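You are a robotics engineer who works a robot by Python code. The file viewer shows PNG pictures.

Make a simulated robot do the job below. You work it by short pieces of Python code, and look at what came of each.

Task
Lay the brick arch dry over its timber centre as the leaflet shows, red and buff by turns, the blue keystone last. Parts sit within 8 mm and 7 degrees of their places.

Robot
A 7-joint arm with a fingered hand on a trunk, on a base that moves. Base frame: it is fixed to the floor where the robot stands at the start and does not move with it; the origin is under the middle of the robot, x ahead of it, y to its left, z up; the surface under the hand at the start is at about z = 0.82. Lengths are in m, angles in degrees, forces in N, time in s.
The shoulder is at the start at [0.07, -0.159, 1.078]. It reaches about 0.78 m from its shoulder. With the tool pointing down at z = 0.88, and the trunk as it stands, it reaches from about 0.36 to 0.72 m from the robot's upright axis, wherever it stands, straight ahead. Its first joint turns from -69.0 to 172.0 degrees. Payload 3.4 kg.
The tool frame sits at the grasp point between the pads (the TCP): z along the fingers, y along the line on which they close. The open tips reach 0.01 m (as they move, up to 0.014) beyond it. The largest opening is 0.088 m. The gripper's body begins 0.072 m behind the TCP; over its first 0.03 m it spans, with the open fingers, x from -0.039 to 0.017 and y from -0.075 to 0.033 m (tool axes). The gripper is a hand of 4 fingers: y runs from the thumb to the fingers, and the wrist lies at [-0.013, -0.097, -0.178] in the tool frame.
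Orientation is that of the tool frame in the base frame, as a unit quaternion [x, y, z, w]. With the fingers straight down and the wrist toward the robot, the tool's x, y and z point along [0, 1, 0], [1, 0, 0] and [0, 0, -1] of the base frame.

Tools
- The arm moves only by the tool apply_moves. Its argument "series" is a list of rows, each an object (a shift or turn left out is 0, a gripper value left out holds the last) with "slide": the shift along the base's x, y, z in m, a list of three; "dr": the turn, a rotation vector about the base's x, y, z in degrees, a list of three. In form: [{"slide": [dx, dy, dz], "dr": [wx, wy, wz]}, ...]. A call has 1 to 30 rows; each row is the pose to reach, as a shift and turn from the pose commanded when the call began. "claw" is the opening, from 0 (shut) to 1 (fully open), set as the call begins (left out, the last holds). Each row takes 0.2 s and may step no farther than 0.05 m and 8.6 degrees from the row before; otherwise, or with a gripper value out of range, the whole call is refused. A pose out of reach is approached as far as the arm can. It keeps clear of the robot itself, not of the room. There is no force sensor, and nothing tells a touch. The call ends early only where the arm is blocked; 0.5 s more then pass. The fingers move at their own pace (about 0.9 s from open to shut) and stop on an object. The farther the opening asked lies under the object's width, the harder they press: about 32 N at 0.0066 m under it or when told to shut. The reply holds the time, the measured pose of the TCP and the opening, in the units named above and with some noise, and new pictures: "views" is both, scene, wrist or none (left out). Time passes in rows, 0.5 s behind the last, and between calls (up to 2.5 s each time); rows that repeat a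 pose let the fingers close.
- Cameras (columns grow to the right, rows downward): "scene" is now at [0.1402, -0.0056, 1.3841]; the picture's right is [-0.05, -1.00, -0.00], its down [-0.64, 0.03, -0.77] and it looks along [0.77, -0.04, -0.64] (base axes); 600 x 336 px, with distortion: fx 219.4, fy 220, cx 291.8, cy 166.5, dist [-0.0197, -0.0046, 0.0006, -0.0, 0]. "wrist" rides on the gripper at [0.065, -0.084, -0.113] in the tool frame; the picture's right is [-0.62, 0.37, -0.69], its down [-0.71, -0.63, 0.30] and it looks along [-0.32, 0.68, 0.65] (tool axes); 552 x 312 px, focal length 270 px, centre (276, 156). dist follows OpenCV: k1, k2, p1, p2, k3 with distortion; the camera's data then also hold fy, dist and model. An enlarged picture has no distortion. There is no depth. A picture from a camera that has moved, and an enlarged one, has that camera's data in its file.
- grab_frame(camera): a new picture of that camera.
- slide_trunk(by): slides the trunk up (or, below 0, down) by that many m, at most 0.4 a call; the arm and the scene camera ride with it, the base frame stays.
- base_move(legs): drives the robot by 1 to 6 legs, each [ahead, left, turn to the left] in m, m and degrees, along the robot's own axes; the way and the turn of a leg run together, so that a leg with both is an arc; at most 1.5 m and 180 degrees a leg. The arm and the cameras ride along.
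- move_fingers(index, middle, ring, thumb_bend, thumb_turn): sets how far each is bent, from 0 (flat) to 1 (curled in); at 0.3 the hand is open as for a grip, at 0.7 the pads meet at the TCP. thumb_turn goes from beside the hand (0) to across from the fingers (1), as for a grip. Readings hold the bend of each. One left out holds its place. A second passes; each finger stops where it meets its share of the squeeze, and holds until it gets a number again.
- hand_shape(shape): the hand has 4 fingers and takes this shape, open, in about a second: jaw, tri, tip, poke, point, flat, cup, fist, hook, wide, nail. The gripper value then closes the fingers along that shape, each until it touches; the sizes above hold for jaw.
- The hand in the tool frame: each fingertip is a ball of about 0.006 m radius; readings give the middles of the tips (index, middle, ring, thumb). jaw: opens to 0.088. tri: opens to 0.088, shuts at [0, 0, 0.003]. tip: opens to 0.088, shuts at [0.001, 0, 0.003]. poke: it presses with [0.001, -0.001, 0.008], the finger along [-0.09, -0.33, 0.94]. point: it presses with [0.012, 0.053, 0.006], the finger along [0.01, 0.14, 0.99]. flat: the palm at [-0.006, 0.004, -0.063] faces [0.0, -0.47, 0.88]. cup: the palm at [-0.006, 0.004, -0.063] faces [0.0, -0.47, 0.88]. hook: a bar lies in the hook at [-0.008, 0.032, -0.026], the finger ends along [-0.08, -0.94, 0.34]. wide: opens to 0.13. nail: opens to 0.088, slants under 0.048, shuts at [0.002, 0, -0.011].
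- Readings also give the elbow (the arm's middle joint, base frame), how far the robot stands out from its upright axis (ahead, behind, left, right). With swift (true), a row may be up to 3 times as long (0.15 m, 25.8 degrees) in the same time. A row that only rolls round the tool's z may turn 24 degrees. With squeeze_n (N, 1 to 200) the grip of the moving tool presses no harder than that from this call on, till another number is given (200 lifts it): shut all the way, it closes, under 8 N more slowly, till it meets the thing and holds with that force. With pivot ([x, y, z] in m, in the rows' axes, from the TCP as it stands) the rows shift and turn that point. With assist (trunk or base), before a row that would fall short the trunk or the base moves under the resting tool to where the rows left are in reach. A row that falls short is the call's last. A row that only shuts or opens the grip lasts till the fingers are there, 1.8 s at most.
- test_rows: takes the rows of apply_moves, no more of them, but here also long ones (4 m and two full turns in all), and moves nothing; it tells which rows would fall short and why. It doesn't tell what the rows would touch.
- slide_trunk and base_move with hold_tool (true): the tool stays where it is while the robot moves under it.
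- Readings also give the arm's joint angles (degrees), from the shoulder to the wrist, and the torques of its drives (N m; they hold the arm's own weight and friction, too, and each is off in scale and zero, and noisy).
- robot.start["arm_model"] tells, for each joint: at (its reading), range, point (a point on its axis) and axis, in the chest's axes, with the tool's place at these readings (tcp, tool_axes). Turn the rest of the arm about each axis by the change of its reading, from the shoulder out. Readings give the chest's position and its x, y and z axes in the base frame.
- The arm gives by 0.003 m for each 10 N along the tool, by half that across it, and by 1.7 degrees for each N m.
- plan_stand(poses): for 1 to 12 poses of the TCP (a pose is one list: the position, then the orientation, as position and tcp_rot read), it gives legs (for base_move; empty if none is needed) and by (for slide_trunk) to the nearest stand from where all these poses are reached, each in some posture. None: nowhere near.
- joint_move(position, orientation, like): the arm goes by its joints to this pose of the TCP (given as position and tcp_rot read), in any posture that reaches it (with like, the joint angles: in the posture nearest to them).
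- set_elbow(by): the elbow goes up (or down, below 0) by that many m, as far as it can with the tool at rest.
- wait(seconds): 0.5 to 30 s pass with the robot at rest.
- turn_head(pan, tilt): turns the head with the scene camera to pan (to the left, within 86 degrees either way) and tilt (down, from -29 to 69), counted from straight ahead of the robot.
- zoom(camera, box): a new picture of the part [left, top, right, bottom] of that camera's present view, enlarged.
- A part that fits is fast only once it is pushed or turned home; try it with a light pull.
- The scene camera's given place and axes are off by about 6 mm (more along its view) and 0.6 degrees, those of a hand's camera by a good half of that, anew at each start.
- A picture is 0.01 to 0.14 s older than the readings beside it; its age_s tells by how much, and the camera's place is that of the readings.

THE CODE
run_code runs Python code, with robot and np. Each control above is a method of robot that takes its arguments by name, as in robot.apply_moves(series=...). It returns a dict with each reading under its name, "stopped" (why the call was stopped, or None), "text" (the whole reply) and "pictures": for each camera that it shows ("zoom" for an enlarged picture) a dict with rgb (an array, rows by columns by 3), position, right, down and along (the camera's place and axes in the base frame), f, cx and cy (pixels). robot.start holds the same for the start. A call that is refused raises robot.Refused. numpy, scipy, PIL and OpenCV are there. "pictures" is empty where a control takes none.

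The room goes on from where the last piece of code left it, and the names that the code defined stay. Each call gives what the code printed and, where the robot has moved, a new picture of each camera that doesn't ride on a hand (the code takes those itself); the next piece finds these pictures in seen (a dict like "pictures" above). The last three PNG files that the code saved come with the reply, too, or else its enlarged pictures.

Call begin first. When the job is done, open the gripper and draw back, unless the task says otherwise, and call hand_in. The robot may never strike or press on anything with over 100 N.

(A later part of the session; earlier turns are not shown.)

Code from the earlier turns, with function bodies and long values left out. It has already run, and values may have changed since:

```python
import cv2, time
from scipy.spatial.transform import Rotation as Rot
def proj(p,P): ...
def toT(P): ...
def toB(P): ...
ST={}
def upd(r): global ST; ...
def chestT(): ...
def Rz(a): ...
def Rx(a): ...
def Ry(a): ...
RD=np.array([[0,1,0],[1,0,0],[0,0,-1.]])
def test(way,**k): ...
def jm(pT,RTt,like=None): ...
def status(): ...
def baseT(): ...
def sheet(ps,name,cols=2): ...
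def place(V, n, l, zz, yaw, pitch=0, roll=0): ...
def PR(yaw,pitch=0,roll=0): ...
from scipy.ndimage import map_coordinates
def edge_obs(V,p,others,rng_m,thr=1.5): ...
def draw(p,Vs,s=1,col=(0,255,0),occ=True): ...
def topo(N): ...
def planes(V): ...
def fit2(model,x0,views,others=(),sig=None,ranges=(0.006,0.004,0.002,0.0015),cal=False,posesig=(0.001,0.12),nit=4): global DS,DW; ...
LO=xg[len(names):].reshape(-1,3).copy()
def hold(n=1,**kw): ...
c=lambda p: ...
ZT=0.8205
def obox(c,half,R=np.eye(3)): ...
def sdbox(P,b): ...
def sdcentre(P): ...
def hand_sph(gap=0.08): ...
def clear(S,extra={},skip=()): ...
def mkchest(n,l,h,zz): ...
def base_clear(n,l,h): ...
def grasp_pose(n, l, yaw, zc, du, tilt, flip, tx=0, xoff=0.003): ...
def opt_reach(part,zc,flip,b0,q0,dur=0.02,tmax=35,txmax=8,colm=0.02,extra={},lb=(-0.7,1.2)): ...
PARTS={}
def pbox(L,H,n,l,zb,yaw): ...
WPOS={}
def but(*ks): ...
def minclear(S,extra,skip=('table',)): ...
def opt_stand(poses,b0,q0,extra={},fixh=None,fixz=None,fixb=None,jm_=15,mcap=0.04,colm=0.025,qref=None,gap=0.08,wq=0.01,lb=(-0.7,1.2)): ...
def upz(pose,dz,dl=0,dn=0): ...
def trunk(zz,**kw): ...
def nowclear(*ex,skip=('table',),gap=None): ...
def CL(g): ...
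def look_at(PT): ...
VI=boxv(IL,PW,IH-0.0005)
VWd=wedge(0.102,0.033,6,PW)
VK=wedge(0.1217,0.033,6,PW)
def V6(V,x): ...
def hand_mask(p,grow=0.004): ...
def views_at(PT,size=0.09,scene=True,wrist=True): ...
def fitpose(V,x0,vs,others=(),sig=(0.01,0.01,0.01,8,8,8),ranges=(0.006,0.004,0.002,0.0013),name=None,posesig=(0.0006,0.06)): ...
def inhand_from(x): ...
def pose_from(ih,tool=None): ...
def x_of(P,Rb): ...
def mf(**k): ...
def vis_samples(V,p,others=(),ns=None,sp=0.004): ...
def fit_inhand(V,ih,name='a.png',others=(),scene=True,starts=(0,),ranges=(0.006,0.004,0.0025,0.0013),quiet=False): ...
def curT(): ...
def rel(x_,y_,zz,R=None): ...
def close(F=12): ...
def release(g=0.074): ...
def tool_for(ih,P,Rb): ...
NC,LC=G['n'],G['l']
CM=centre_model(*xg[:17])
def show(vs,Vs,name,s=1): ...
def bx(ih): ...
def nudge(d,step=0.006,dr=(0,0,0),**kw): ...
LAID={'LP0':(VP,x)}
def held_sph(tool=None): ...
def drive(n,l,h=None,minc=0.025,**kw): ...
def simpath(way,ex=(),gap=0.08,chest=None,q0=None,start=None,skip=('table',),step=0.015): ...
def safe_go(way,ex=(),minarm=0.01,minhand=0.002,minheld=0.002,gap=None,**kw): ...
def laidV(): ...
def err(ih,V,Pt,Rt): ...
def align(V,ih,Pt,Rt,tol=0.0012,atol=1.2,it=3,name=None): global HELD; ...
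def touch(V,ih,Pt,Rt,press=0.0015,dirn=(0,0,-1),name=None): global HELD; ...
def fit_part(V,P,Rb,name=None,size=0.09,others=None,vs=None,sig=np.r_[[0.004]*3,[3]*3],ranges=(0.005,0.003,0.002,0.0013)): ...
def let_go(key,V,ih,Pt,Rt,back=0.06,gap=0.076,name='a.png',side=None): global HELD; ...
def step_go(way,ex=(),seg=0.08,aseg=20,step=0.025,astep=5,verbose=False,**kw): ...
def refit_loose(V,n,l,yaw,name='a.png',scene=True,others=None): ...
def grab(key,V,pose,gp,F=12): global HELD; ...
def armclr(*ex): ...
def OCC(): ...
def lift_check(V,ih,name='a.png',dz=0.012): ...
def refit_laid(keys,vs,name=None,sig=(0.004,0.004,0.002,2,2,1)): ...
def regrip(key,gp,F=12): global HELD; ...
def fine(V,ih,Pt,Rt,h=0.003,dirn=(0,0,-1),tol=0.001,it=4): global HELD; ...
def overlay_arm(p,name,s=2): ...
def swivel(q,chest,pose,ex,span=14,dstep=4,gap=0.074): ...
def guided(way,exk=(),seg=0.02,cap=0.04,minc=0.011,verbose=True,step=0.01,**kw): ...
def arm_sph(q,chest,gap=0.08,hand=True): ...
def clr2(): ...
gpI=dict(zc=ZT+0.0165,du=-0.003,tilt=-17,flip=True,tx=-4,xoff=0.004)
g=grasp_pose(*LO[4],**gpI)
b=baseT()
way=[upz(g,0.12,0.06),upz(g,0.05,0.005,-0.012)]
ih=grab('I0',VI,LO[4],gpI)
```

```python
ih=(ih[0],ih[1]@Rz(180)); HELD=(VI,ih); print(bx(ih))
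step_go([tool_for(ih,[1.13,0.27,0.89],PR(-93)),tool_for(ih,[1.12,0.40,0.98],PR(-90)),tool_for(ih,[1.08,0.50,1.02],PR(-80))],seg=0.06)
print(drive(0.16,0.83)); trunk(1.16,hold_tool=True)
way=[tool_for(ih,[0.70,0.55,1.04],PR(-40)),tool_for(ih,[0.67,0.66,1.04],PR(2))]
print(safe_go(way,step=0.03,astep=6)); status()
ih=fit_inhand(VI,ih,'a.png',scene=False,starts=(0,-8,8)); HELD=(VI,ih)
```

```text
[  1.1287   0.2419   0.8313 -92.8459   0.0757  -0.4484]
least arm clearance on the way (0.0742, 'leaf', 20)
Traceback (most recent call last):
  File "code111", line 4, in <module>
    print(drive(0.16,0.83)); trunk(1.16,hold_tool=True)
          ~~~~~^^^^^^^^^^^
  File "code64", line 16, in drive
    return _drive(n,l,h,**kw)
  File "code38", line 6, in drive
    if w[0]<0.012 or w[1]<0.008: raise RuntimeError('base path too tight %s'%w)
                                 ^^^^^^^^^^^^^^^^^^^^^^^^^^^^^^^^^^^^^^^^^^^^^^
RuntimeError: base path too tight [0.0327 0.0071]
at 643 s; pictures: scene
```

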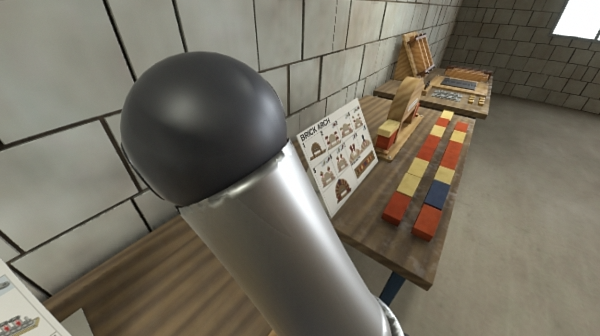

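```python
print(drive(0.535,0.855)); print(drive(0.16,0.86)); trunk(1.16,hold_tool=True)
way=[tool_for(ih,[0.70,0.58,1.04],PR(-40)),tool_for(ih,[0.67,0.70,1.04],PR(2))]
print(safe_go(way,step=0.03,astep=6)); status()
ih=fit_inhand(VI,ih,'a.png',scene=False,starts=(0,-8,8)); HELD=(VI,ih)
```

```text
[0.5348 0.8567 2.0634]
[0.1534 0.8578 2.1468]
{'e': 0.0002, 'jm': 5, 'arm': (0.2518, 'ntab', 23, [0.693, 0.545, 1.046]), 'hand': (0.168, 'ntab', 20, [0.693, 0.545, 1.046]), 'held': (0.1461, 'npins', 6, [0.671, 0.7, 1.063]), 'q': [163.0, 41.0, 8.0, 117.0, -73.0, -16.0, 52.0]}
tcp [0.67   0.6979 1.0629] rotvec vs RD [16.7 -4.3  2.4] gap 0.0499 q [163.3, 41.3, 7.8, 117.1, -71.7, -16.5, 50.3] chest [0.1526 0.8576 1.1596] hd 2.1 elbow [0.3217 0.524  1.3552]
in-hand change (u,v,z mm; deg) [-0.5 -0.  -1.1] [ 0.9 -3.  -1.1] inl 0.99 n 68
at 653 s; pictures: scene, a.png
```

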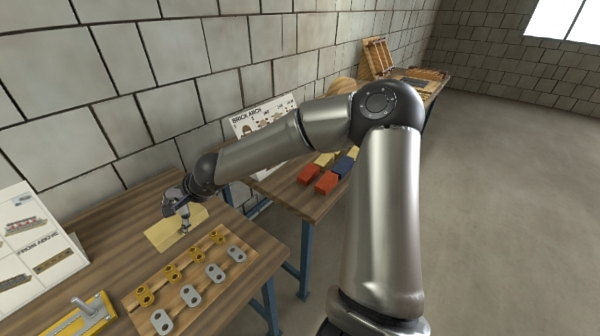

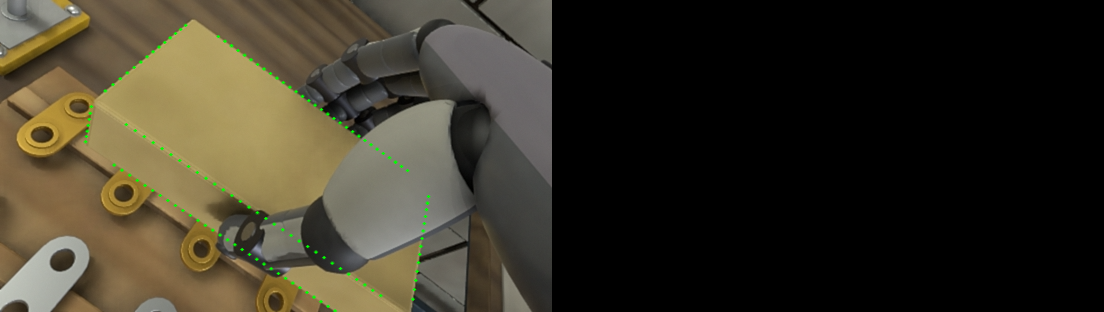

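```python
upd(robot.set_elbow(by=-0.05))
print(drive(0.16,0.15,0)); print(drive(0.21,-0.55,0)); status(); look_at([NC,LC-0.22,0.93])
ih=fit_inhand(VI,ih,None,starts=(0,-8,8)); HELD=(VI,ih)
Pt=np.array([NC-0.0003,LC-0.2235,0.926]); Rt=PR(0.07)
print(safe_go([tool_for(ih,[0.77,LC-0.24,0.98],PR(0)),tool_for(ih,[NC,LC-0.238,0.96],PR(0)),tool_for(ih,Pt+[0,-0.008,0.015],Rt)],step=0.02))
ih,e=align(VI,ih,Pt+[0,-0.004,0.006],Rt,tol=0.002)
ih=fine(VI,ih,Pt+[0,-0.0007,0],Rt,h=0.002,tol=0.0013); ih,e=touch(VI,ih,Pt,Rt,press=0.0015,name='b.png')
assert abs(e[2])<0.002 and np.abs(e).max()<0.003
let_go('RI',VI,ih,Pt,Rt)
```

```text
[0.1613 0.1431 0.2804]
[ 0.2129 -0.5451  0.4806]
tcp [ 0.7258 -0.7205  1.063 ] rotvec vs RD [16.7 -4.6  0.7] gap 0.0512 q [157.3, 56.4, 21.1, 117.1, -87.7, -31.2, 57.0] chest [ 0.2129 -0.5451  1.1589] hd 0.5 elbow [ 0.3737 -0.9252  1.3001]
in-hand change (u,v,z mm; deg) [ 0.5  0.6 -0.2] [0.3 0.8 0.7] inl 0.88 n 172
{'e': 0.0002, 'jm': 16, 'arm': (0.0857, 'centre', 24, [0.863, -0.696, 0.965]), 'hand': (0.0249, 'RP1', 20, [0.863, -0.696, 0.965]), 'held': (0.0088, 'centre', 6, [0.863, -0.696, 0.965]), 'q': [115.0, 39.0, 42.0, 79.0, -71.0, -21.0, 39.0]}
 align [ 0.3 -0.5 -1.2] [ 1.3 -0.1 -0.7] inl 0.88 n 176
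 align [-0.5  0.5  0.7] [0.4 0.  0.4] inl 0.82 n 170
 fine [-0.6 -0.9 -0. ] [-2.6 -0.1  0.7] inl 0.77 n 150
 touch [-0.3  0.4  0.2] [-1.3 -0.8  0.3] dtq [-0.9 -0.3  0.2  1.5  0.2 -0.1  0. ] inl 0.77 n 104
RI laid: err mm [-2.   1.4  0.1] deg [-0.4 -0.3 -0. ] inl 0.84 n 196
at 674 s; pictures: scene, b.png, a.png
```

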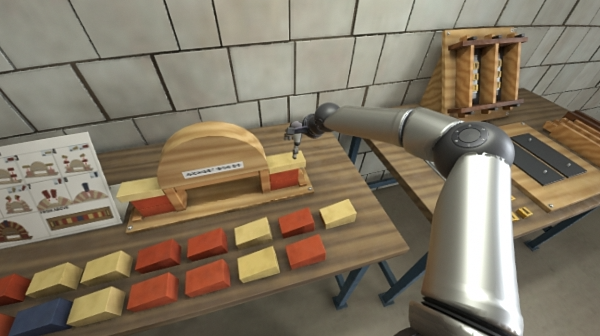

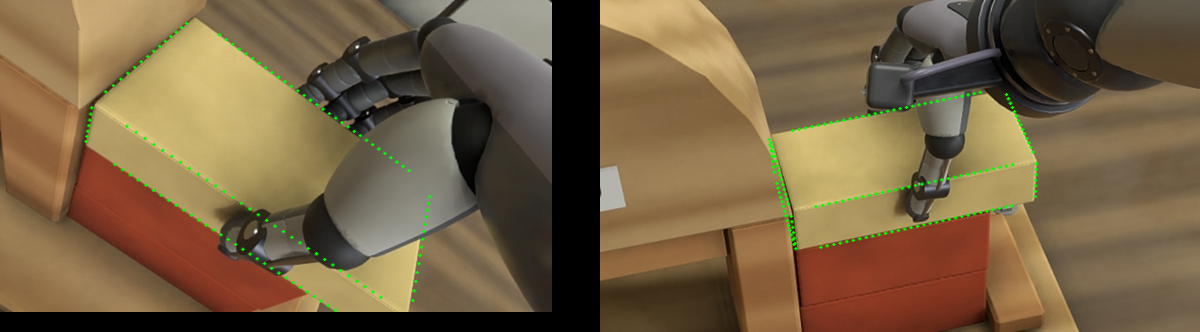

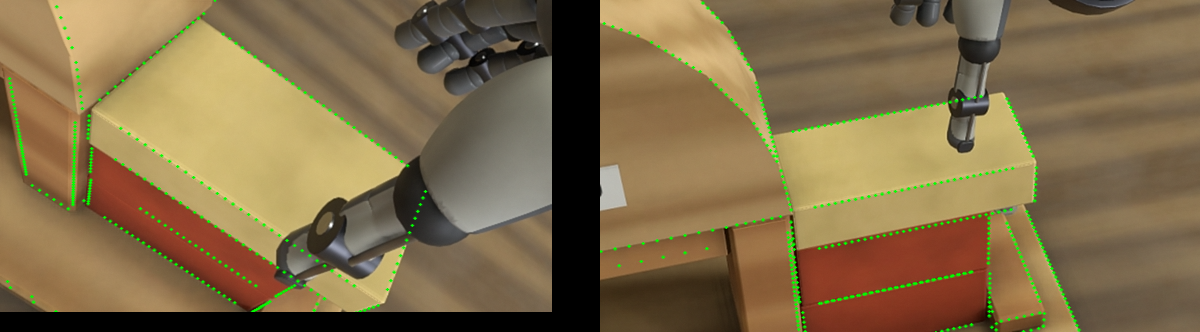

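```python
safe_go([([0.80,-0.72,1.10],Rx(10)@RD),([0.68,-0.72,1.15],RD)])
ZS=0.9562; RA=0.1620; LS=0.102
def vpose(s,k,dr=0.0,dt=0.0,Ls=LS):
    be=12*k; R=PR(0.07 if s<0 else 180.07,be); O=np.array([NC+s*0.0003,LC,ZS]); return O+R@[RA+Ls/2+dr,0,0.0003+dt],R
for key,th in [('F4',0),('F4',15),('F4',35),('B2',15)]:
    n,l,yw=WPOS[key]; g=grasp_pose(n,l,yw,ZT+0.025,0.003,th,True,0,0.004)
    for b0,q0 in [((0.2,l+0.1,0,1.2),[100,20,60,60,-20,-100,-130]),((0.2,l+0.3,0,1.2),[110,0,0,60,0,-100,150]),((0.25,l-0.3,45,1.2),[100,20,60,60,-20,-100,-130])]:
        o=opt_stand([g,upz(g,0.12)],b0,q0,but(key,'F5','F6'),fixh=b0[2],fixz=1.2,jm_=10,wq=0.02); print(key,th,o['ok'],o['b']-[0,l,0,0],o['m'],o['Q'].tolist())
```

```text
F4 0 True [0.143  0.0277 0.     1.2   ] 0.04 [[90.0, 9.0, 50.0, 61.0, -43.0, -84.0, -144.0], [105.0, 15.0, 54.0, 73.0, -38.0, -92.0, -137.0]]
F4 0 True [0.13   0.3027 0.     1.2   ] 0.04 [[98.0, 9.0, -15.0, 55.0, 5.0, -80.0, 162.0], [118.0, 7.0, -18.0, 67.0, 2.0, -86.0, 160.0]]
F4 0 True [ 0.161  -0.2933 45.      1.2   ] 0.04 [[87.0, 21.0, 51.0, 51.0, -29.0, -76.0, -126.0], [104.0, 27.0, 52.0, 64.0, -28.0, -82.0, -117.0]]
F4 15 True [ 0.14   -0.0003  0.      1.2   ] 0.04 [[87.0, 13.0, 55.0, 61.0, -39.0, -80.0, -154.0], [102.0, 19.0, 59.0, 73.0, -35.0, -87.0, -146.0]]
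F4 15 True [0.127  0.2367 0.     1.2   ] 0.04 [[99.0, 12.0, -6.0, 55.0, 7.0, -83.0, 158.0], [119.0, 11.0, -9.0, 68.0, 5.0, -90.0, 159.0]]
F4 15 True [ 0.123  -0.2933 45.      1.2   ] 0.04 [[85.0, 29.0, 56.0, 52.0, -27.0, -71.0, -140.0], [102.0, 36.0, 56.0, 65.0, -28.0, -77.0, -129.0]]
F4 35 True [ 0.163  -0.0753  0.      1.2   ] 0.006 [[79.0, 16.0, 67.0, 65.0, -37.0, -73.0, -162.0], [93.0, 22.0, 70.0, 79.0, -33.0, -77.0, -151.0]]
F4 35 True [0.141  0.1807 0.     1.2   ] 0.006 [[97.0, 16.0, 2.0, 57.0, 13.0, -86.0, 147.0], [118.0, 17.0, -1.0, 72.0, 12.0, -91.0, 150.0]]
F4 35 True [ 0.096  -0.2933 45.      1.2   ] 0.006 [[78.0, 38.0, 65.0, 52.0, -22.0, -67.0, -161.0], [95.0, 46.0, 64.0, 68.0, -25.0, -70.0, -147.0]]
B2 15 True [0.23  0.005 0.    1.2  ] 0.0355 [[87.0, 13.0, 55.0, 60.0, -39.0, -81.0, -155.0], [102.0, 19.0, 59.0, 72.0, -35.0, -88.0, -147.0]]
B2 15 True [0.219 0.231 0.    1.2  ] 0.0355 [[98.0, 11.0, -5.0, 54.0, 8.0, -84.0, 158.0], [118.0, 10.0, -8.0, 67.0, 6.0, -90.0, 159.0]]
B2 15 True [ 0.235 -0.319 45.     1.2  ] 0.0355 [[85.0, 25.0, 56.0, 50.0, -27.0, -70.0, -138.0], [101.0, 32.0, 57.0, 64.0, -27.0, -75.0, -127.0]]
at 676 s; pictures: scene
```

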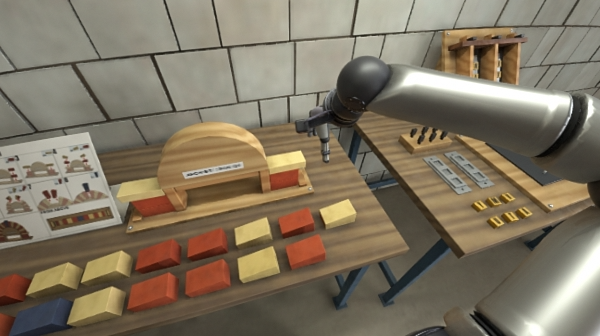

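```python
def wedgeV(keys=None): return [place(VK if k=='F1' else VWd,WPOS[k][0],WPOS[k][1],ZT,WPOS[k][2]) for k in WPOS if k in PARTS and (keys is None or k not in keys)]
def pick_wedge(key,flip,th,du=None,zc=None,pre=()):
    V=VK if key=='F1' else VWd
    du=0.002+0.006*max(0,th-20)/18 if du is None else du; zc=0.025+0.004*max(0,th-20)/18 if zc is None else zc
    gp=dict(zc=ZT+zc,du=du,tilt=th,flip=flip,tx=0,xoff=0.004); g=grasp_pose(*WPOS[key],**gp); ax=-g[1][:,2]
    if abs(ST['finger_gap']-0.075)>0.004: hold(1,claw=CL(0.075))
    s=safe_go(list(pre)+[(g[0]+0.06*ax+[0,0,0.07],g[1]),(g[0]+0.06*ax,g[1])],[key],minarm=0.015,minhand=0.005); look_at(g[0]); print('hover',s['arm'],s['hand'],ST['joint angles'])
    pose=refit_loose(V,*WPOS[key],name='c.png',others=wedgeV([key])); assert np.abs(pose[:2]-WPOS[key][:2]).max()<0.006 and fit2.inl>0.6
    ih=grab(key,V,pose,gp); return V,ih
def wmesh_clear(V,P,Rb):  # least gap of a part's vertices to the centre's facets
    N,D=planes(CM[5]); W=V@Rb.T+P; return (W@N[2:].T-D[2:]).max(1).min()
def rep(key):
    V,x=LAID[key]; s=1 if key[0]=='L' else -1; k=int(key[1]); P,Rb=np.array(x[:3]),PR(*x[3:]); Pt,Rt=vpose(s,k); c=V.mean(0); e=(P+Rb@c)-(Pt+Rt@c)
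    Rm=Rt@Ry(-6); return np.r_[e[0],e@Rm[:,0],e@Rm[:,2]]*1000,Rot.from_matrix(Rb@Rt.T).as_rotvec(degrees=True)
V,ih=pick_wedge('B6',False,10)
```

```text
hover (0.1145, 'F6', 23, [0.683, -0.685, 0.908]) (0.0328, 'F6', 24, [0.683, -0.685, 0.908]) [123.9, 58.3, 34.3, 125.1, -134.0, -39.5, 91.7]
refit d [ 0.0001 -0.0009 -0.0005 -0.2338] inl 0.94 n 157
at grip (0.056, 'F6', 23, [0.683, -0.676, 0.849]) (0.0152, 'F6', 25, [0.683, -0.676, 0.849]) [-0.0011  0.001  -0.    ]
closed 0.0498 [[0.0043, 0.031, 0.0029], [-0.0087, 0.031, 0.0032], [-0.0231, 0.031, -0.0002], [0.0, -0.0331, 0.0021]]
in-hand change (u,v,z mm; deg) [ 0.1 -1.3 -1.6] [0.  0.7 0.3] inl 0.92 n 84
lifted [ 0.6831 -0.6786  0.8315 -0.0088 -0.7398 -0.064 ] 0.0497
at 685 s; pictures: scene, c.png, a.png
```

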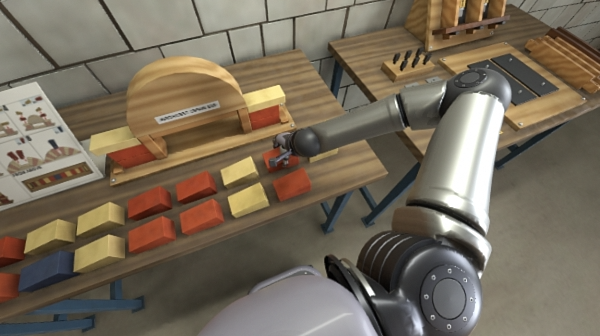

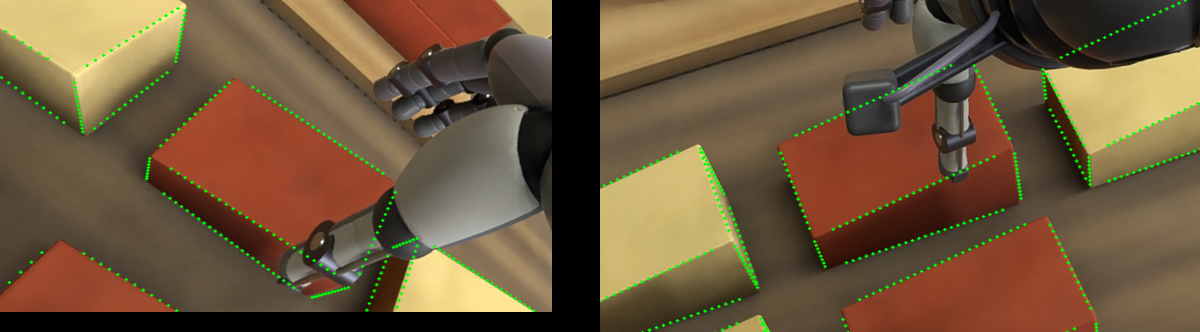

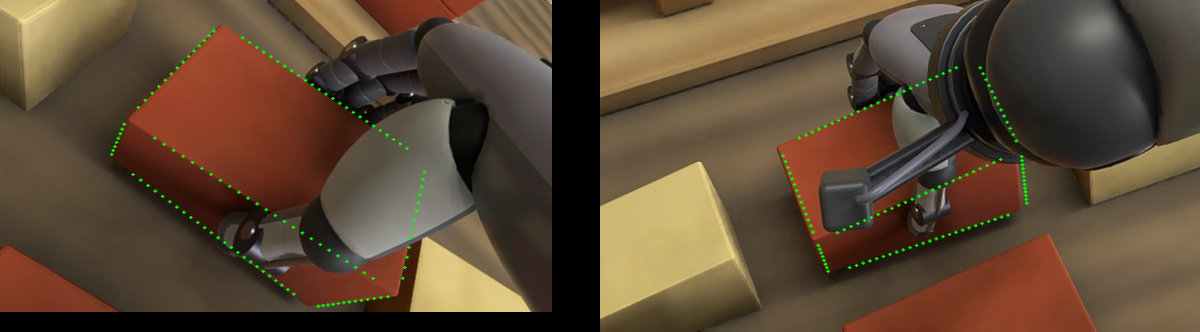

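```python
_sdbox=sdbox
def sdbox(P,b):
    if isinstance(b[0],str):
        d=P@b[1].T-b[2]; m=d.max(1); return np.where(m>0,np.maximum(m,0.85*np.linalg.norm(np.maximum(d,0),axis=1)),m)
    return _sdbox(P,b)
def setpart(key,V,P,Rb): LAID[key]=(V,x_of(P,Rb)); PARTS[key]=('poly',)+planes(V@Rb.T+P)
def syncparts():
    for k,(V,x) in LAID.items(): PARTS[k]=('poly',)+planes(V6(V,x))
def approach(V,ih,s,k,dr=0.0,dt=0.0,pre=(),hi=0.025,ro=0.015):
    global HELD
    Pt,Rt=vpose(s,k,dr,dt,Ls=LS if V is VWd else 0.1217); u_,w_=Rt[:,0],Rt[:,2]; syncparts()
    P1=Pt+ro*u_+hi*w_
    s_=safe_go(list(pre)+[tool_for(ih,P1+[0.745-NC,0,0.01],Rt),tool_for(ih,P1,Rt)],step=0.025,minarm=0.015,minhand=0.004,minheld=0.005); print('approach',s_)
    look_at(Pt+0.02*w_); ih=fit_inhand(V,ih,None,others=OCC(),starts=(0,-6,6)); HELD=(V,ih)
    return ih,Pt,Rt
def seat(key,V,ih,Pt,Rt,press=0.002,h=0.002):
    u_,w_=Rt[:,0],Rt[:,2]
    ih,e=align(V,ih,Pt+0.004*u_+0.007*w_,Rt,tol=0.002,atol=1.5,it=2)
    ih=fine(V,ih,Pt,Rt,h=h,dirn=-w_,tol=0.0011); ih,e=touch(V,ih,Pt,Rt,press=press,dirn=-w_,name='b.png')
    print(' local (u,v,w)',(Rt.T@e*1000).round(1))
    return ih,e
def finish(key,V,ih,Pt,Rt,**kw):
    let_go(key,V,ih,Pt,Rt,**kw); syncparts(); r_=rep(key); print(key,'n,radial,tangential mm',r_[0].round(1),'deg',r_[1].round(1))
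nudge([0,0,0.06],0.02)
ih,Pt,Rt=approach(V,ih,-1,0)
ih,e=seat('R0',V,ih,Pt,Rt)
```

```text
approach {'e': 0.0001, 'jm': 19, 'arm': (0.0878, 'centre', 24, [0.863, -0.69, 1.012]), 'hand': (0.043, 'RI', 20, [0.863, -0.69, 1.012]), 'held': (0.0185, 'centre', 6, [0.863, -0.69, 1.012]), 'q': [118.0, 36.0, 49.0, 76.0, -78.0, -38.0, 42.0]}
in-hand change (u,v,z mm; deg) [-0.2 -0.  -0.3] [0.4 1.3 0.3] inl 0.90 n 126
 align [ 0.7 -1.   0.4] [0.6 0.  0.3] inl 0.91 n 128
 fine [-2.  -0.4 -0.9] [1.3 2.1 0.6] inl 0.92 n 126
 fine [-2.2  0.8  0.8] [2.1 4.3 1. ] inl 0.72 n 129
 fine [-0.3 -0.1  0. ] [3.4 6.  1.7] inl 0.72 n 144
 touch [ 0.1  1.1 -1. ] [2.6 5.4 1.7] dtq [-0.4  1.2 -0.7 -0.  -0.  -0.1 -0.1] inl 0.74 n 137
 local (u,v,w) [-1.1  0.1 -1. ]
at 695 s; pictures: scene, b.png
```

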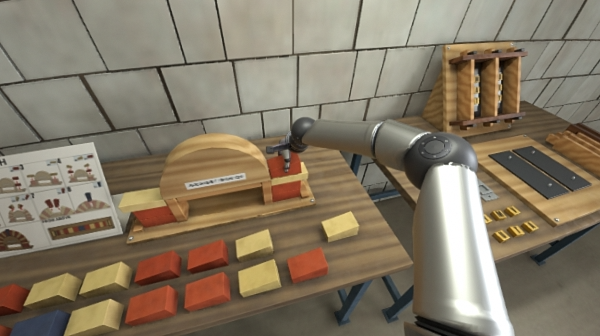

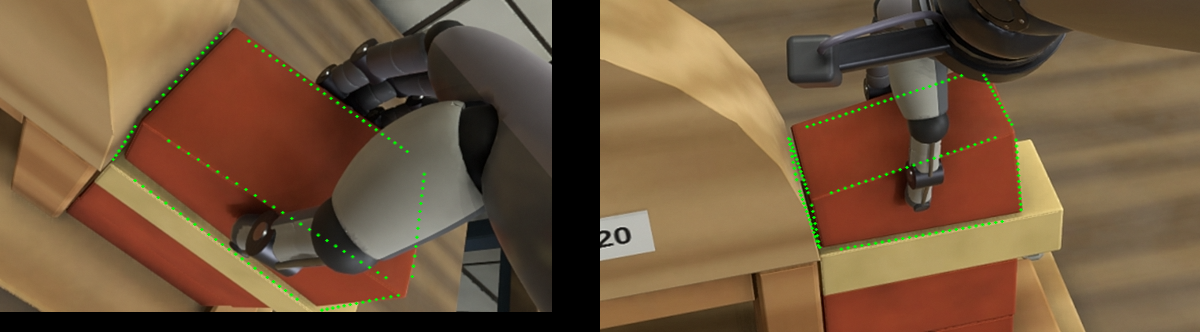

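```python
def prep(p):
    if 'chr' not in p:
        im=cv2.GaussianBlur(np.asarray(p['rgb']).astype('float32'),(0,0),0.8); p['lab']=np.sqrt(np.clip(im/255,0,1))*255
        L=np.log(im+6); p['chr']=np.dstack([L[...,0]-L[...,1],0.7*(L[...,2]-L[...,1])])
    return p['lab']
_edge_obs_plain=edge_obs if '_edge_obs_plain' not in globals() else _edge_obs_plain
COLOR=True
def edge_obs(V,p,others,rng_m,thr=1.5):
    if not COLOR: return _edge_obs_plain(V,p,others,rng_m,thr)
    a,b,t=vis_samples(V,p,others)
    if len(a)==0: return None
    im=prep(p); ch=p['chr']; H,W=im.shape[:2]; o=toT(p['position']); N,D=planes(V); fv=(N@o-D)/np.linalg.norm(V.mean(0)-o); _,E,EF,_=topo(len(V)//2)
    sd={tuple(e):fv[fs].min()<0.03 for e,fs in zip(E,EF)}; sil=np.array([sd[(i,j)] for i,j in zip(a,b)])
    P=V[a]*(1-t)+V[b]*t; uv=proj(p,toB(P)); d=proj(p,toB(P+0.01*(V[b]-V[a])))-uv; d/=np.linalg.norm(d,axis=1,keepdims=True)+1e-12; nr=np.c_[-d[:,1],d[:,0]]
    cen=proj(p,toB(V.mean(0)))[0]; nr*=np.sign(((uv-cen)*nr).sum(1))[:,None]
    dep=((toB(P)-p['position'])@p['along']); ppm=p['f']/np.median(dep); r=max(2.0,rng_m*ppm)
    ok0=(uv[:,0]>r)&(uv[:,0]<W-r)&(uv[:,1]>r)&(uv[:,1]<H-r)
    if 'mask' in p: ok0&=p['mask'][np.clip(uv[:,1].astype(int),0,H-1),np.clip(uv[:,0].astype(int),0,W-1)]>0
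    if ok0.sum()<3: return None
    ins=(uv*0.8+cen*0.2)[ok0]; ref=np.median(ch[np.clip(ins[:,1].astype(int),0,H-1),np.clip(ins[:,0].astype(int),0,W-1)],0)
    ss=np.arange(-r-1,r+1.01,0.5); Q=uv[:,None]+ss[None,:,None]*nr[:,None]
    def samp(img):
        pr=0
        for o_ in(-1.5,0,1.5):
            Qo=Q+o_*d[:,None]; pr=pr+np.stack([map_coordinates(img[...,c],[Qo[...,1],Qo[...,0]],order=1,mode='nearest') for c in range(img.shape[2])],-1)/3
        return pr
    prof=samp(im); cp=samp(ch); dist=np.linalg.norm(cp-ref,axis=2)
    g=np.linalg.norm(prof[:,2:]-prof[:,:-2],axis=2); s2=ss[1:-1]; n_=len(s2); ii=np.arange(n_)+1
    din=dist[:,np.clip(ii-5,0,n_+1)]; dout=dist[:,np.clip(ii+5,0,n_+1)]; sc_=0.07+0.12*np.linalg.norm(ref)
    inside=np.exp(-0.5*(din/sc_)**2); outside=np.clip((dout-din)/0.06,0,1); both=inside*np.exp(-0.5*(dout/sc_)**2)
    wcol=np.where(sil[:,None],inside*(0.15+0.85*outside),both); gw=np.sqrt(g)*wcol*np.exp(-0.5*(s2/r)**2)
    pk=np.zeros_like(g,bool); pk[:,1:-1]=(g[:,1:-1]>=g[:,:-2])&(g[:,1:-1]>=g[:,2:]); i=(gw*pk).argmax(1); k=np.arange(len(i))
    ok=ok0&(i>0)&(i<n_-1)&(g[k,i]>thr)&(wcol[k,i]>0.1)
    i=np.clip(i,1,n_-2); dd=0.5*(g[k,i-1]-g[k,i+1])/(g[k,i-1]-2*g[k,i]+g[k,i+1]-1e-9); s=s2[i]+0.5*np.clip(dd,-1,1)
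    return a[ok],b[ok],t[ok],(uv+s[:,None]*nr)[ok],nr[ok],ppm,(np.minimum(1,g[k,i]/5)*np.sqrt(wcol[k,i]))[ok]
p,R=curT(); ih0=(R.T@(Pt-p),R.T@Rt)
for i0 in (ih,ih0):
    i2=fit_inhand(V,i0,None,others=OCC()); e,ea=err(i2,V,Pt,Rt); print((e*1000).round(1),ea.round(1))
P,Rb=pose_from(i2); sheet([draw(c,[V@Rb.T+P],s=2) for c in fit_inhand.cams],'a.png',cols=1)
```

```text
in-hand change (u,v,z mm; deg) [1.6 2.6 0.7] [ 4.2 -1.7 -1.1] inl 0.87 n 122
[ 2.8 -0.4 -0.6] [0.9 1.3 0.6]
in-hand change (u,v,z mm; deg) [ 0.5  2.9 -0.7] [-0.8  0.7  0.4] inl 0.89 n 121
[ 2.9 -0.5 -0.7] [0.7 0.8 0.4]
at 695 s; pictures: a.png
```

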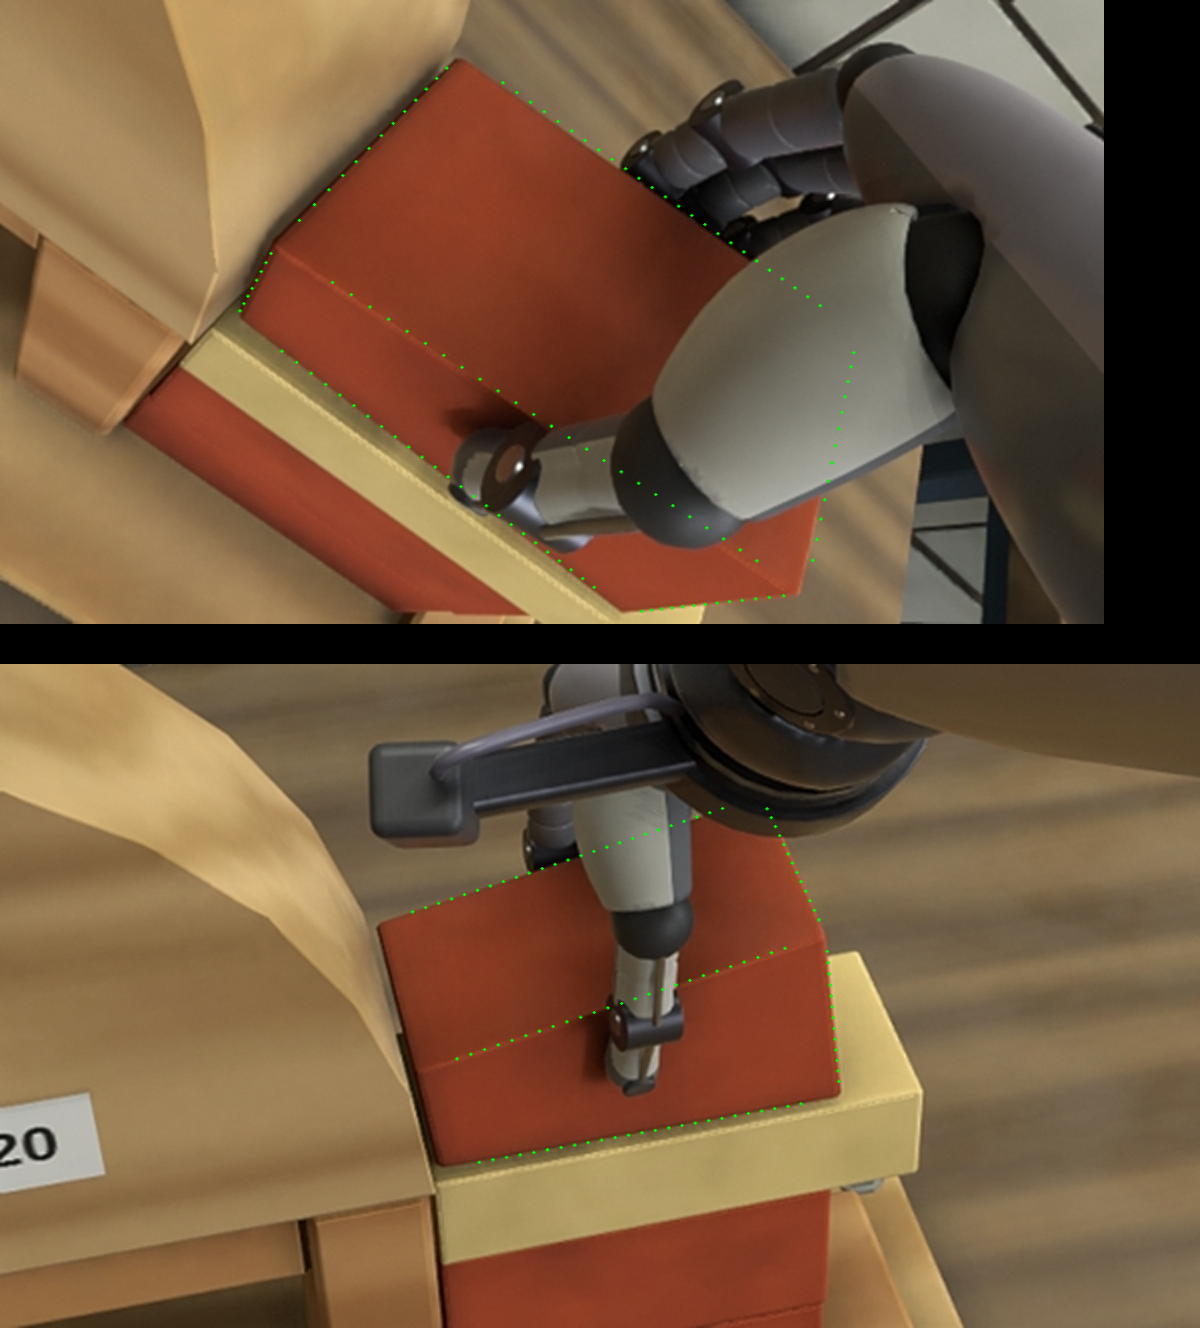

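```python
ih=i2; nudge([0,0,0.003]); ih=fit_inhand(V,ih,None,others=OCC())
w_=Rt[:,2]; ih=fine(V,ih,Pt,Rt,h=0.002,dirn=-w_,tol=0.0011); ih,e=touch(V,ih,Pt,Rt,press=0.002,dirn=-w_,name='b.png')
assert np.abs(e).max()<0.0025
finish('R0',V,ih,Pt,Rt)
```

```text
in-hand change (u,v,z mm; deg) [-0.4  0.1  0.1] [-0.3  0.7  0. ] inl 0.77 n 124
 fine [1.5 0.9 0.8] [1.3 0.8 0.6] inl 0.90 n 126
 fine [-0.4  0.8  0.5] [1.8 0.8 1.1] inl 0.87 n 125
 touch [ 0.9 -2.4 -1.3] [-0.1  0.5  0.1] dtq [-2.4 -1.  -0.9 -0.   0.  -0.3 -0.1] inl 0.81 n 109
R0 laid: err mm [ 1.5 -2.1 -1.6] deg [ 0.  -0.8 -0.3] inl 0.98 n 176
R0 n,radial,tangential mm [ 1.5  1.9 -1.8] deg [ 0.  -0.8 -0.3]
at 701 s; pictures: scene, b.png, a.png
```

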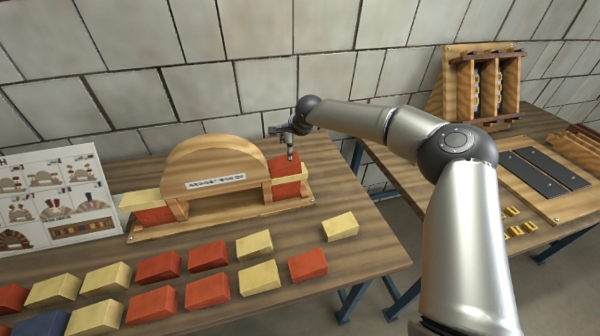

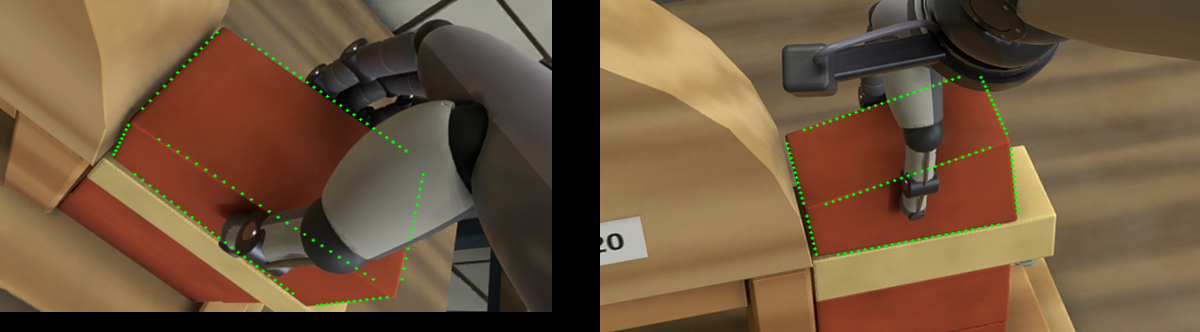

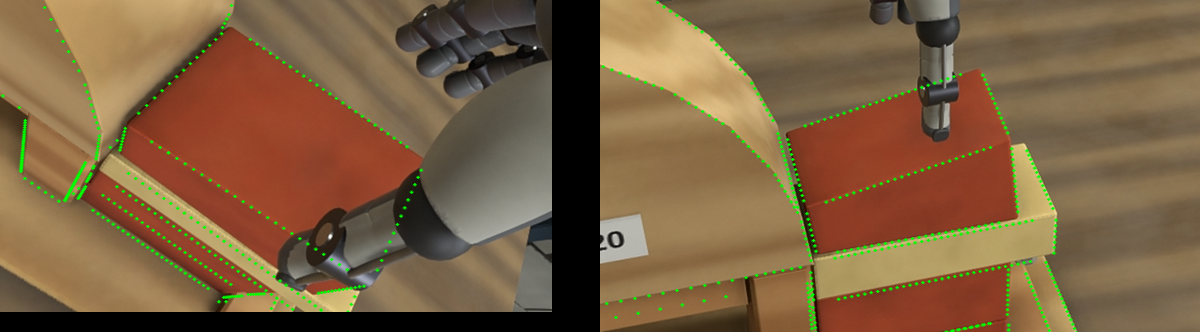

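```python
def slide_in(V,ih,Pt,Rt,tol=0.0009,it=4,name='b.png'):
    global HELD
    w_=Rt[:,2]
    for i in range(it):
        e,ea=err(ih,V,Pt,Rt); lat=e-w_*(e@w_)
        if np.abs(Rt.T@lat).max()<tol: break
        nudge(-lat*0.9,0.002); ih=fit_inhand(V,ih,name,others=OCC(),quiet=True); HELD=(V,ih); e,ea=err(ih,V,Pt,Rt); print(' slide',(Rt.T@e*1000).round(1),ea.round(1),'inl %.2f n %d'%fit_inhand.q)
    return ih,e
ZS=0.9555
Pt,Rt=vpose(-1,0)
ih=regrip('R0',dict(zc=0.025,du=0.002,tilt=10))
ih,e=slide_in(V,ih,Pt,Rt)
assert np.abs(e).max()<0.0025
finish('R0',V,ih,Pt,Rt)
```

```text
closed 0.0497 [[0.0047, 0.0293, 0.0031], [-0.0092, 0.0287, 0.0032], [-0.023, 0.03, -0.0002], [0.0003, -0.0336, 0.0024]]
in-hand change (u,v,z mm; deg) [-0.6 -0.8  0.2] [-1.1 -0.3  0.4] inl 0.95 n 127
 slide [ 1.   0.5 -0.8] [0.1 0.5 0.5] inl 0.91 n 109
 slide [ 0.9 -0.8 -0. ] [-0.9  0.3 -0.2] inl 0.84 n 123
 slide [-1.5 -1.1  0.2] [-0.3  0.2  0.2] inl 1.00 n 91
 slide [-1.7 -0.9  0.3] [-0.4  0.1  0.1] inl 1.00 n 93
R0 laid: err mm [-1.1  1.1  0.4] deg [-0.1 -0.7 -0.6] inl 0.99 n 163
R0 n,radial,tangential mm [-1.1 -1.   0.5] deg [-0.1 -0.7 -0.6]
at 710 s; pictures: scene, b.png, a.png
```

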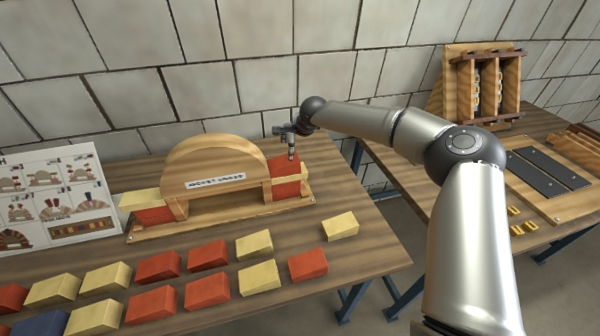

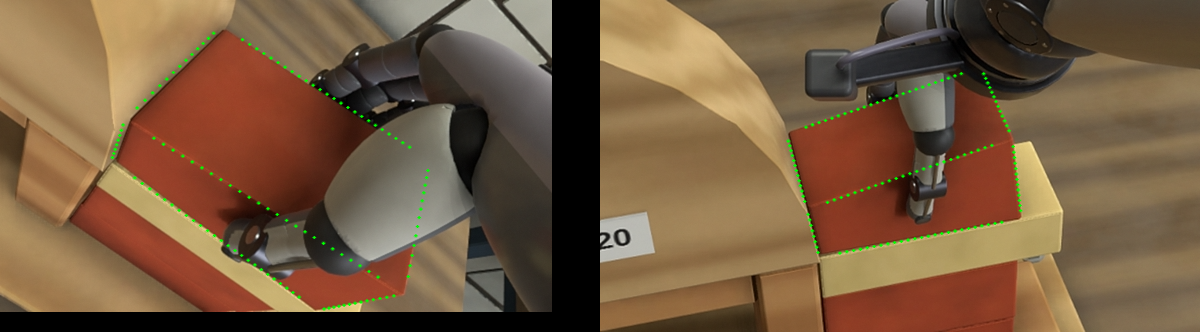

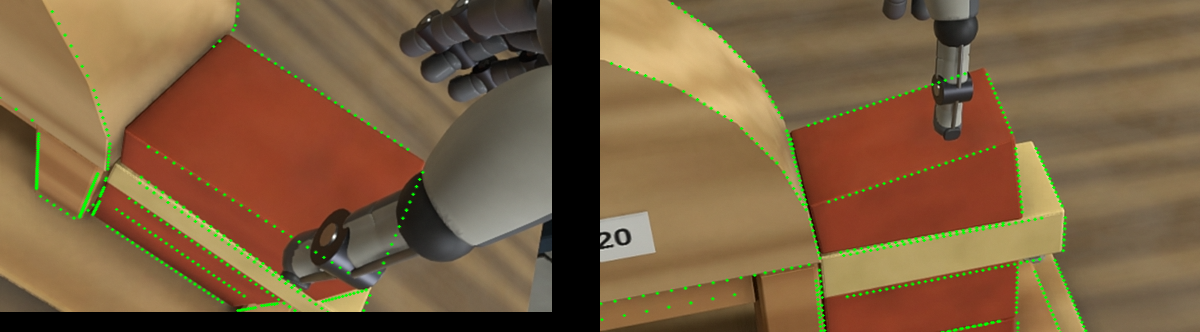

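```python
ZS=0.956
def retreat(z_=1.10):
    p,R=curT(); p1=np.array([p[0]-0.0,p[1],p[2]+0.02]); Rm=Rot.from_rotvec(0.5*Rot.from_matrix(RD@R.T).as_rotvec()).as_matrix()@R
    safe_go([(p1,R),([0.74,p[1],p1[2]+0.01],R),([0.68,p[1]*0.5+0.5*(chestT()[0][1]-0.15),max(z_,min(p1[2],1.15))],RD)],step=0.035,minarm=0.015,minhand=0.004)
retreat()
n,l,_=WPOS['F6']; print(drive(0.14,l+0.02,0)); trunk(1.2); status()
pre=[([0.60,l-0.05,1.06],Rz(60)@RD),([0.585,l-0.02,1.02],Rz(125)@RD)]
g=grasp_pose(*WPOS['F6'],ZT+0.025,0.002,10,True,0,0.004); way=pre+[upz(g,0.13),g]
print(test(way)); print(simpath(way,['F6'],0.075))
```

```text
[ 0.14   -0.6593  0.6098]
tcp [ 0.6085 -0.8059  1.1409] rotvec vs RD [-0.1 -0.1  0. ] gap 0.0761 q [154.3, 53.8, 40.8, 123.3, -91.1, -59.7, 63.4] chest [ 0.1411 -0.6584  1.201 ] hd 0.6 elbow [ 0.3133 -1.0306  1.3545]
every row is in reach
fingertips at the last pose, as now bent (base frame): [[0.684, -0.548, 0.844], [0.681, -0.533, 0.846], [0.677, -0.521, 0.852], [0.77, -0.523, 0.846]]
{'e': 0.0001, 'jm': 17, 'arm': (0.056, 'B7', 24, [0.588, -0.683, 0.848]), 'hand': (0.061, 'F5', 20, [0.588, -0.683, 0.862]), 'held': (1,), 'q': [81.0, 18.0, 69.0, 63.0, -55.0, -87.0, -145.0]}
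at 715 s; pictures: scene
```

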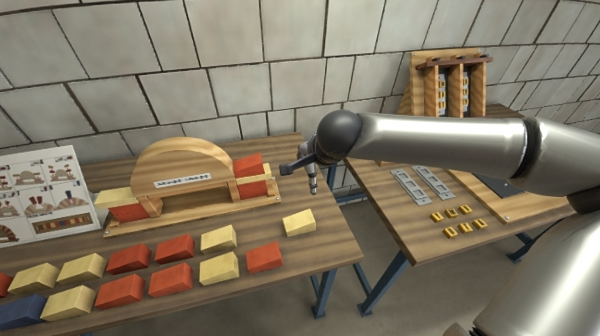

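```python
V,ih=pick_wedge('F6',True,10,pre=pre)
def unflip(ih,zb=0.95):
    n,l=bx(ih)[:2]
    way=[tool_for(ih,[n+0.005,l,0.90],PR(0))+(0.02,),tool_for(ih,[0.63,l-0.03,zb],PR(-60)),tool_for(ih,[0.665,l-0.07,zb+0.01],PR(-120)),tool_for(ih,[0.68,l-0.11,zb+0.02],PR(-180))]
    s=safe_go(way,step=0.03,astep=6,minarm=0.015,minhand=0.004,minheld=0.003); print('turned',s)
unflip(ih); status(); ih=fit_inhand(V,ih,'b.png',starts=(0,-8,8)); HELD=(V,ih); print(bx(ih))
```

```text
hover (0.1119, 'R0', 20, [0.588, -0.693, 0.921]) (0.0713, 'B7', 24, [0.588, -0.693, 0.907]) [88.7, 23.1, 70.4, 71.8, -51.7, -91.2, -140.2]
refit d [ 0.0003  0.0002 -0.0005  0.2727] inl 0.99 n 197
at grip (0.056, 'B7', 24, [0.588, -0.683, 0.848]) (0.0611, 'F5', 20, [0.588, -0.683, 0.848]) [ 0.001  -0.0021 -0.0003]
closed 0.0508 [[0.0053, 0.0315, 0.0032], [-0.0089, 0.0316, 0.0038], [-0.0228, 0.0317, 0.0002], [0.0004, -0.0316, 0.003]]
in-hand change (u,v,z mm; deg) [1.8 1.  0. ] [-0.1 -1.9 -1.8] inl 0.93 n 129
lifted [ 0.5887 -0.6776  0.8313 -1.3414  1.9478 -0.059 ] 0.0505
turned {'e': 0.0002, 'jm': 23, 'arm': (0.0799, 'B7', 24, [0.59, -0.684, 0.872]), 'hand': (0.0606, 'F5', 20, [0.59, -0.684, 0.872]), 'held': (0.0272, 'F5', 11, [0.59, -0.684, 0.872]), 'q': [129.0, 32.0, 37.0, 110.0, -113.0, -50.0, 80.0]}
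tcp [ 0.6794 -0.7809  0.9951] rotvec vs RD [-11.7   0.4   1.7] gap 0.0504 q [124.6, 35.8, 42.8, 109.9, -114.7, -54.9, 77.3] chest [ 0.1424 -0.6583  1.1965] hd 0.6 elbow [ 0.4172 -0.9613  1.3127]
in-hand change (u,v,z mm; deg) [-1.4 -0.1 -0.3] [-0.2 -2.   1.8] inl 0.88 n 161
[   0.6796   -0.7884    0.9683 -178.4948    2.0657   -0.0049]
at 737 s; pictures: scene, c.png, a.png, b.png
```

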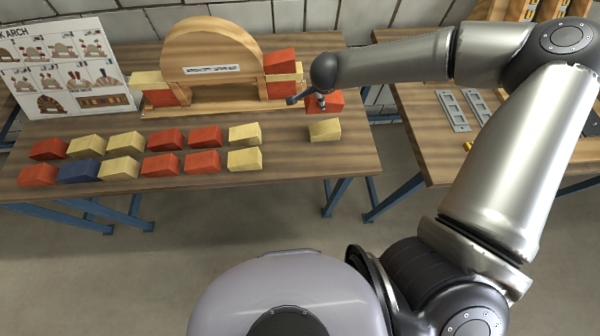

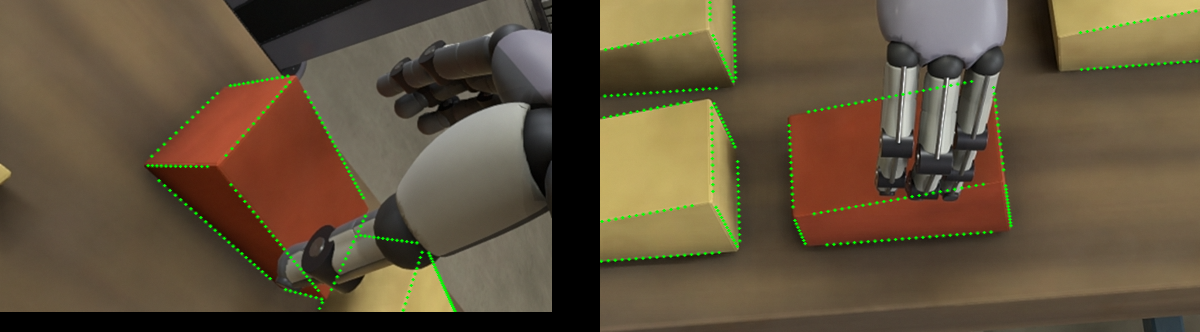

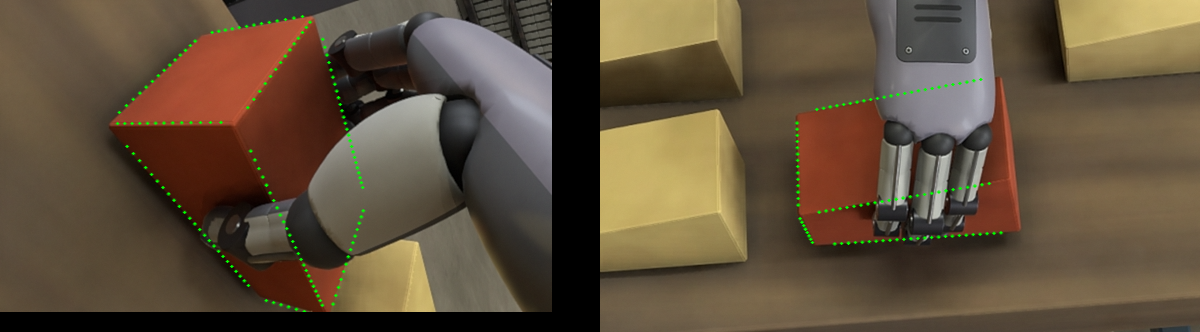

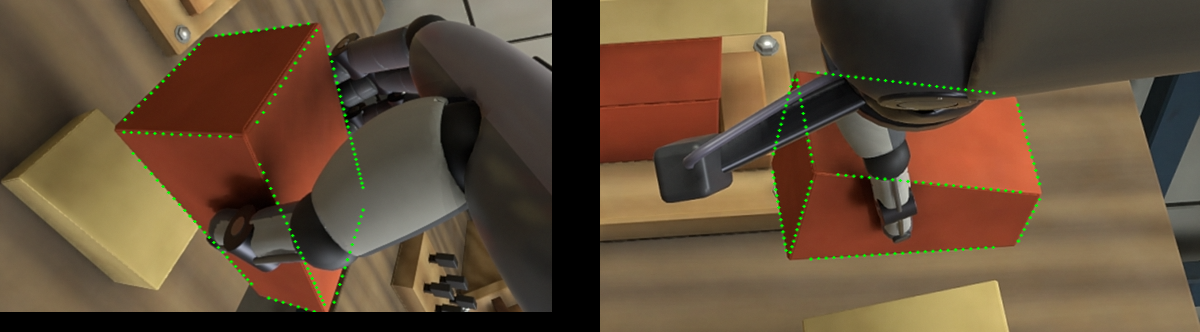

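```python
def seat(key,V,ih,Pt,Rt,press=0.0015):
    u_,w_=Rt[:,0],Rt[:,2]
    ih,e=align(V,ih,Pt+0.003*u_+0.006*w_,Rt,tol=0.002,atol=1.5,it=2)
    ih,e=touch(V,ih,Pt+0.0012*u_,Rt,press=press,dirn=-w_,name='b.png')
    ih,e=slide_in(V,ih,Pt,Rt)
    print(' local (u,v,w)',(Rt.T@e*1000).round(1)); return ih,e
print(drive(0.20,-0.18,0)); status()
ih,Pt,Rt=approach(V,ih,1,0)
ih,e=seat('L0',V,ih,Pt,Rt)
assert np.abs(e).max()<0.0025
finish('L0',V,ih,Pt,Rt)
```

```text
[ 0.2039 -0.1786 -0.5007]
tcp [ 0.7387 -0.3115  0.9949] rotvec vs RD [-11.8   0.4   0.6] gap 0.0504 q [124.6, 35.6, 42.8, 109.8, -114.7, -54.9, 77.4] chest [ 0.2039 -0.1786  1.1979] hd -0.5 elbow [ 0.4786 -0.4888  1.3141]
approach {'e': 0.0001, 'jm': 33, 'arm': (0.1103, 'centre', 23, [0.863, -0.228, 1.008]), 'hand': (0.037, 'centre', 22, [0.74, -0.298, 0.999]), 'held': (0.0185, 'centre', 6, [0.863, -0.228, 1.008]), 'q': [108.0, 10.0, 53.0, 64.0, -98.0, -55.0, 56.0]}
in-hand change (u,v,z mm; deg) [-0.3 -0.5 -0.8] [-0.2 -1.3 -0.9] inl 0.95 n 168
 align [-0.4  0.   0.3] [ 0.2 -0.  -0.2] inl 0.95 n 164
 touch [-0.6 -0.5 -0.4] [ 0.6  0.7 -0.2] dtq [-1.6 -0.5 -0.5  0.2  0.2  0.1 -0. ] inl 0.91 n 162
 local (u,v,w) [ 0.7  0.6 -0.4]
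L0 laid: err mm [ 1.   0.5 -1.5] deg [ 0.3 -0.3 -0.2] inl 0.97 n 252
L0 n,radial,tangential mm [ 1.   0.4 -1.6] deg [ 0.3 -0.3 -0.2]
at 749 s; pictures: scene, b.png, a.png
```

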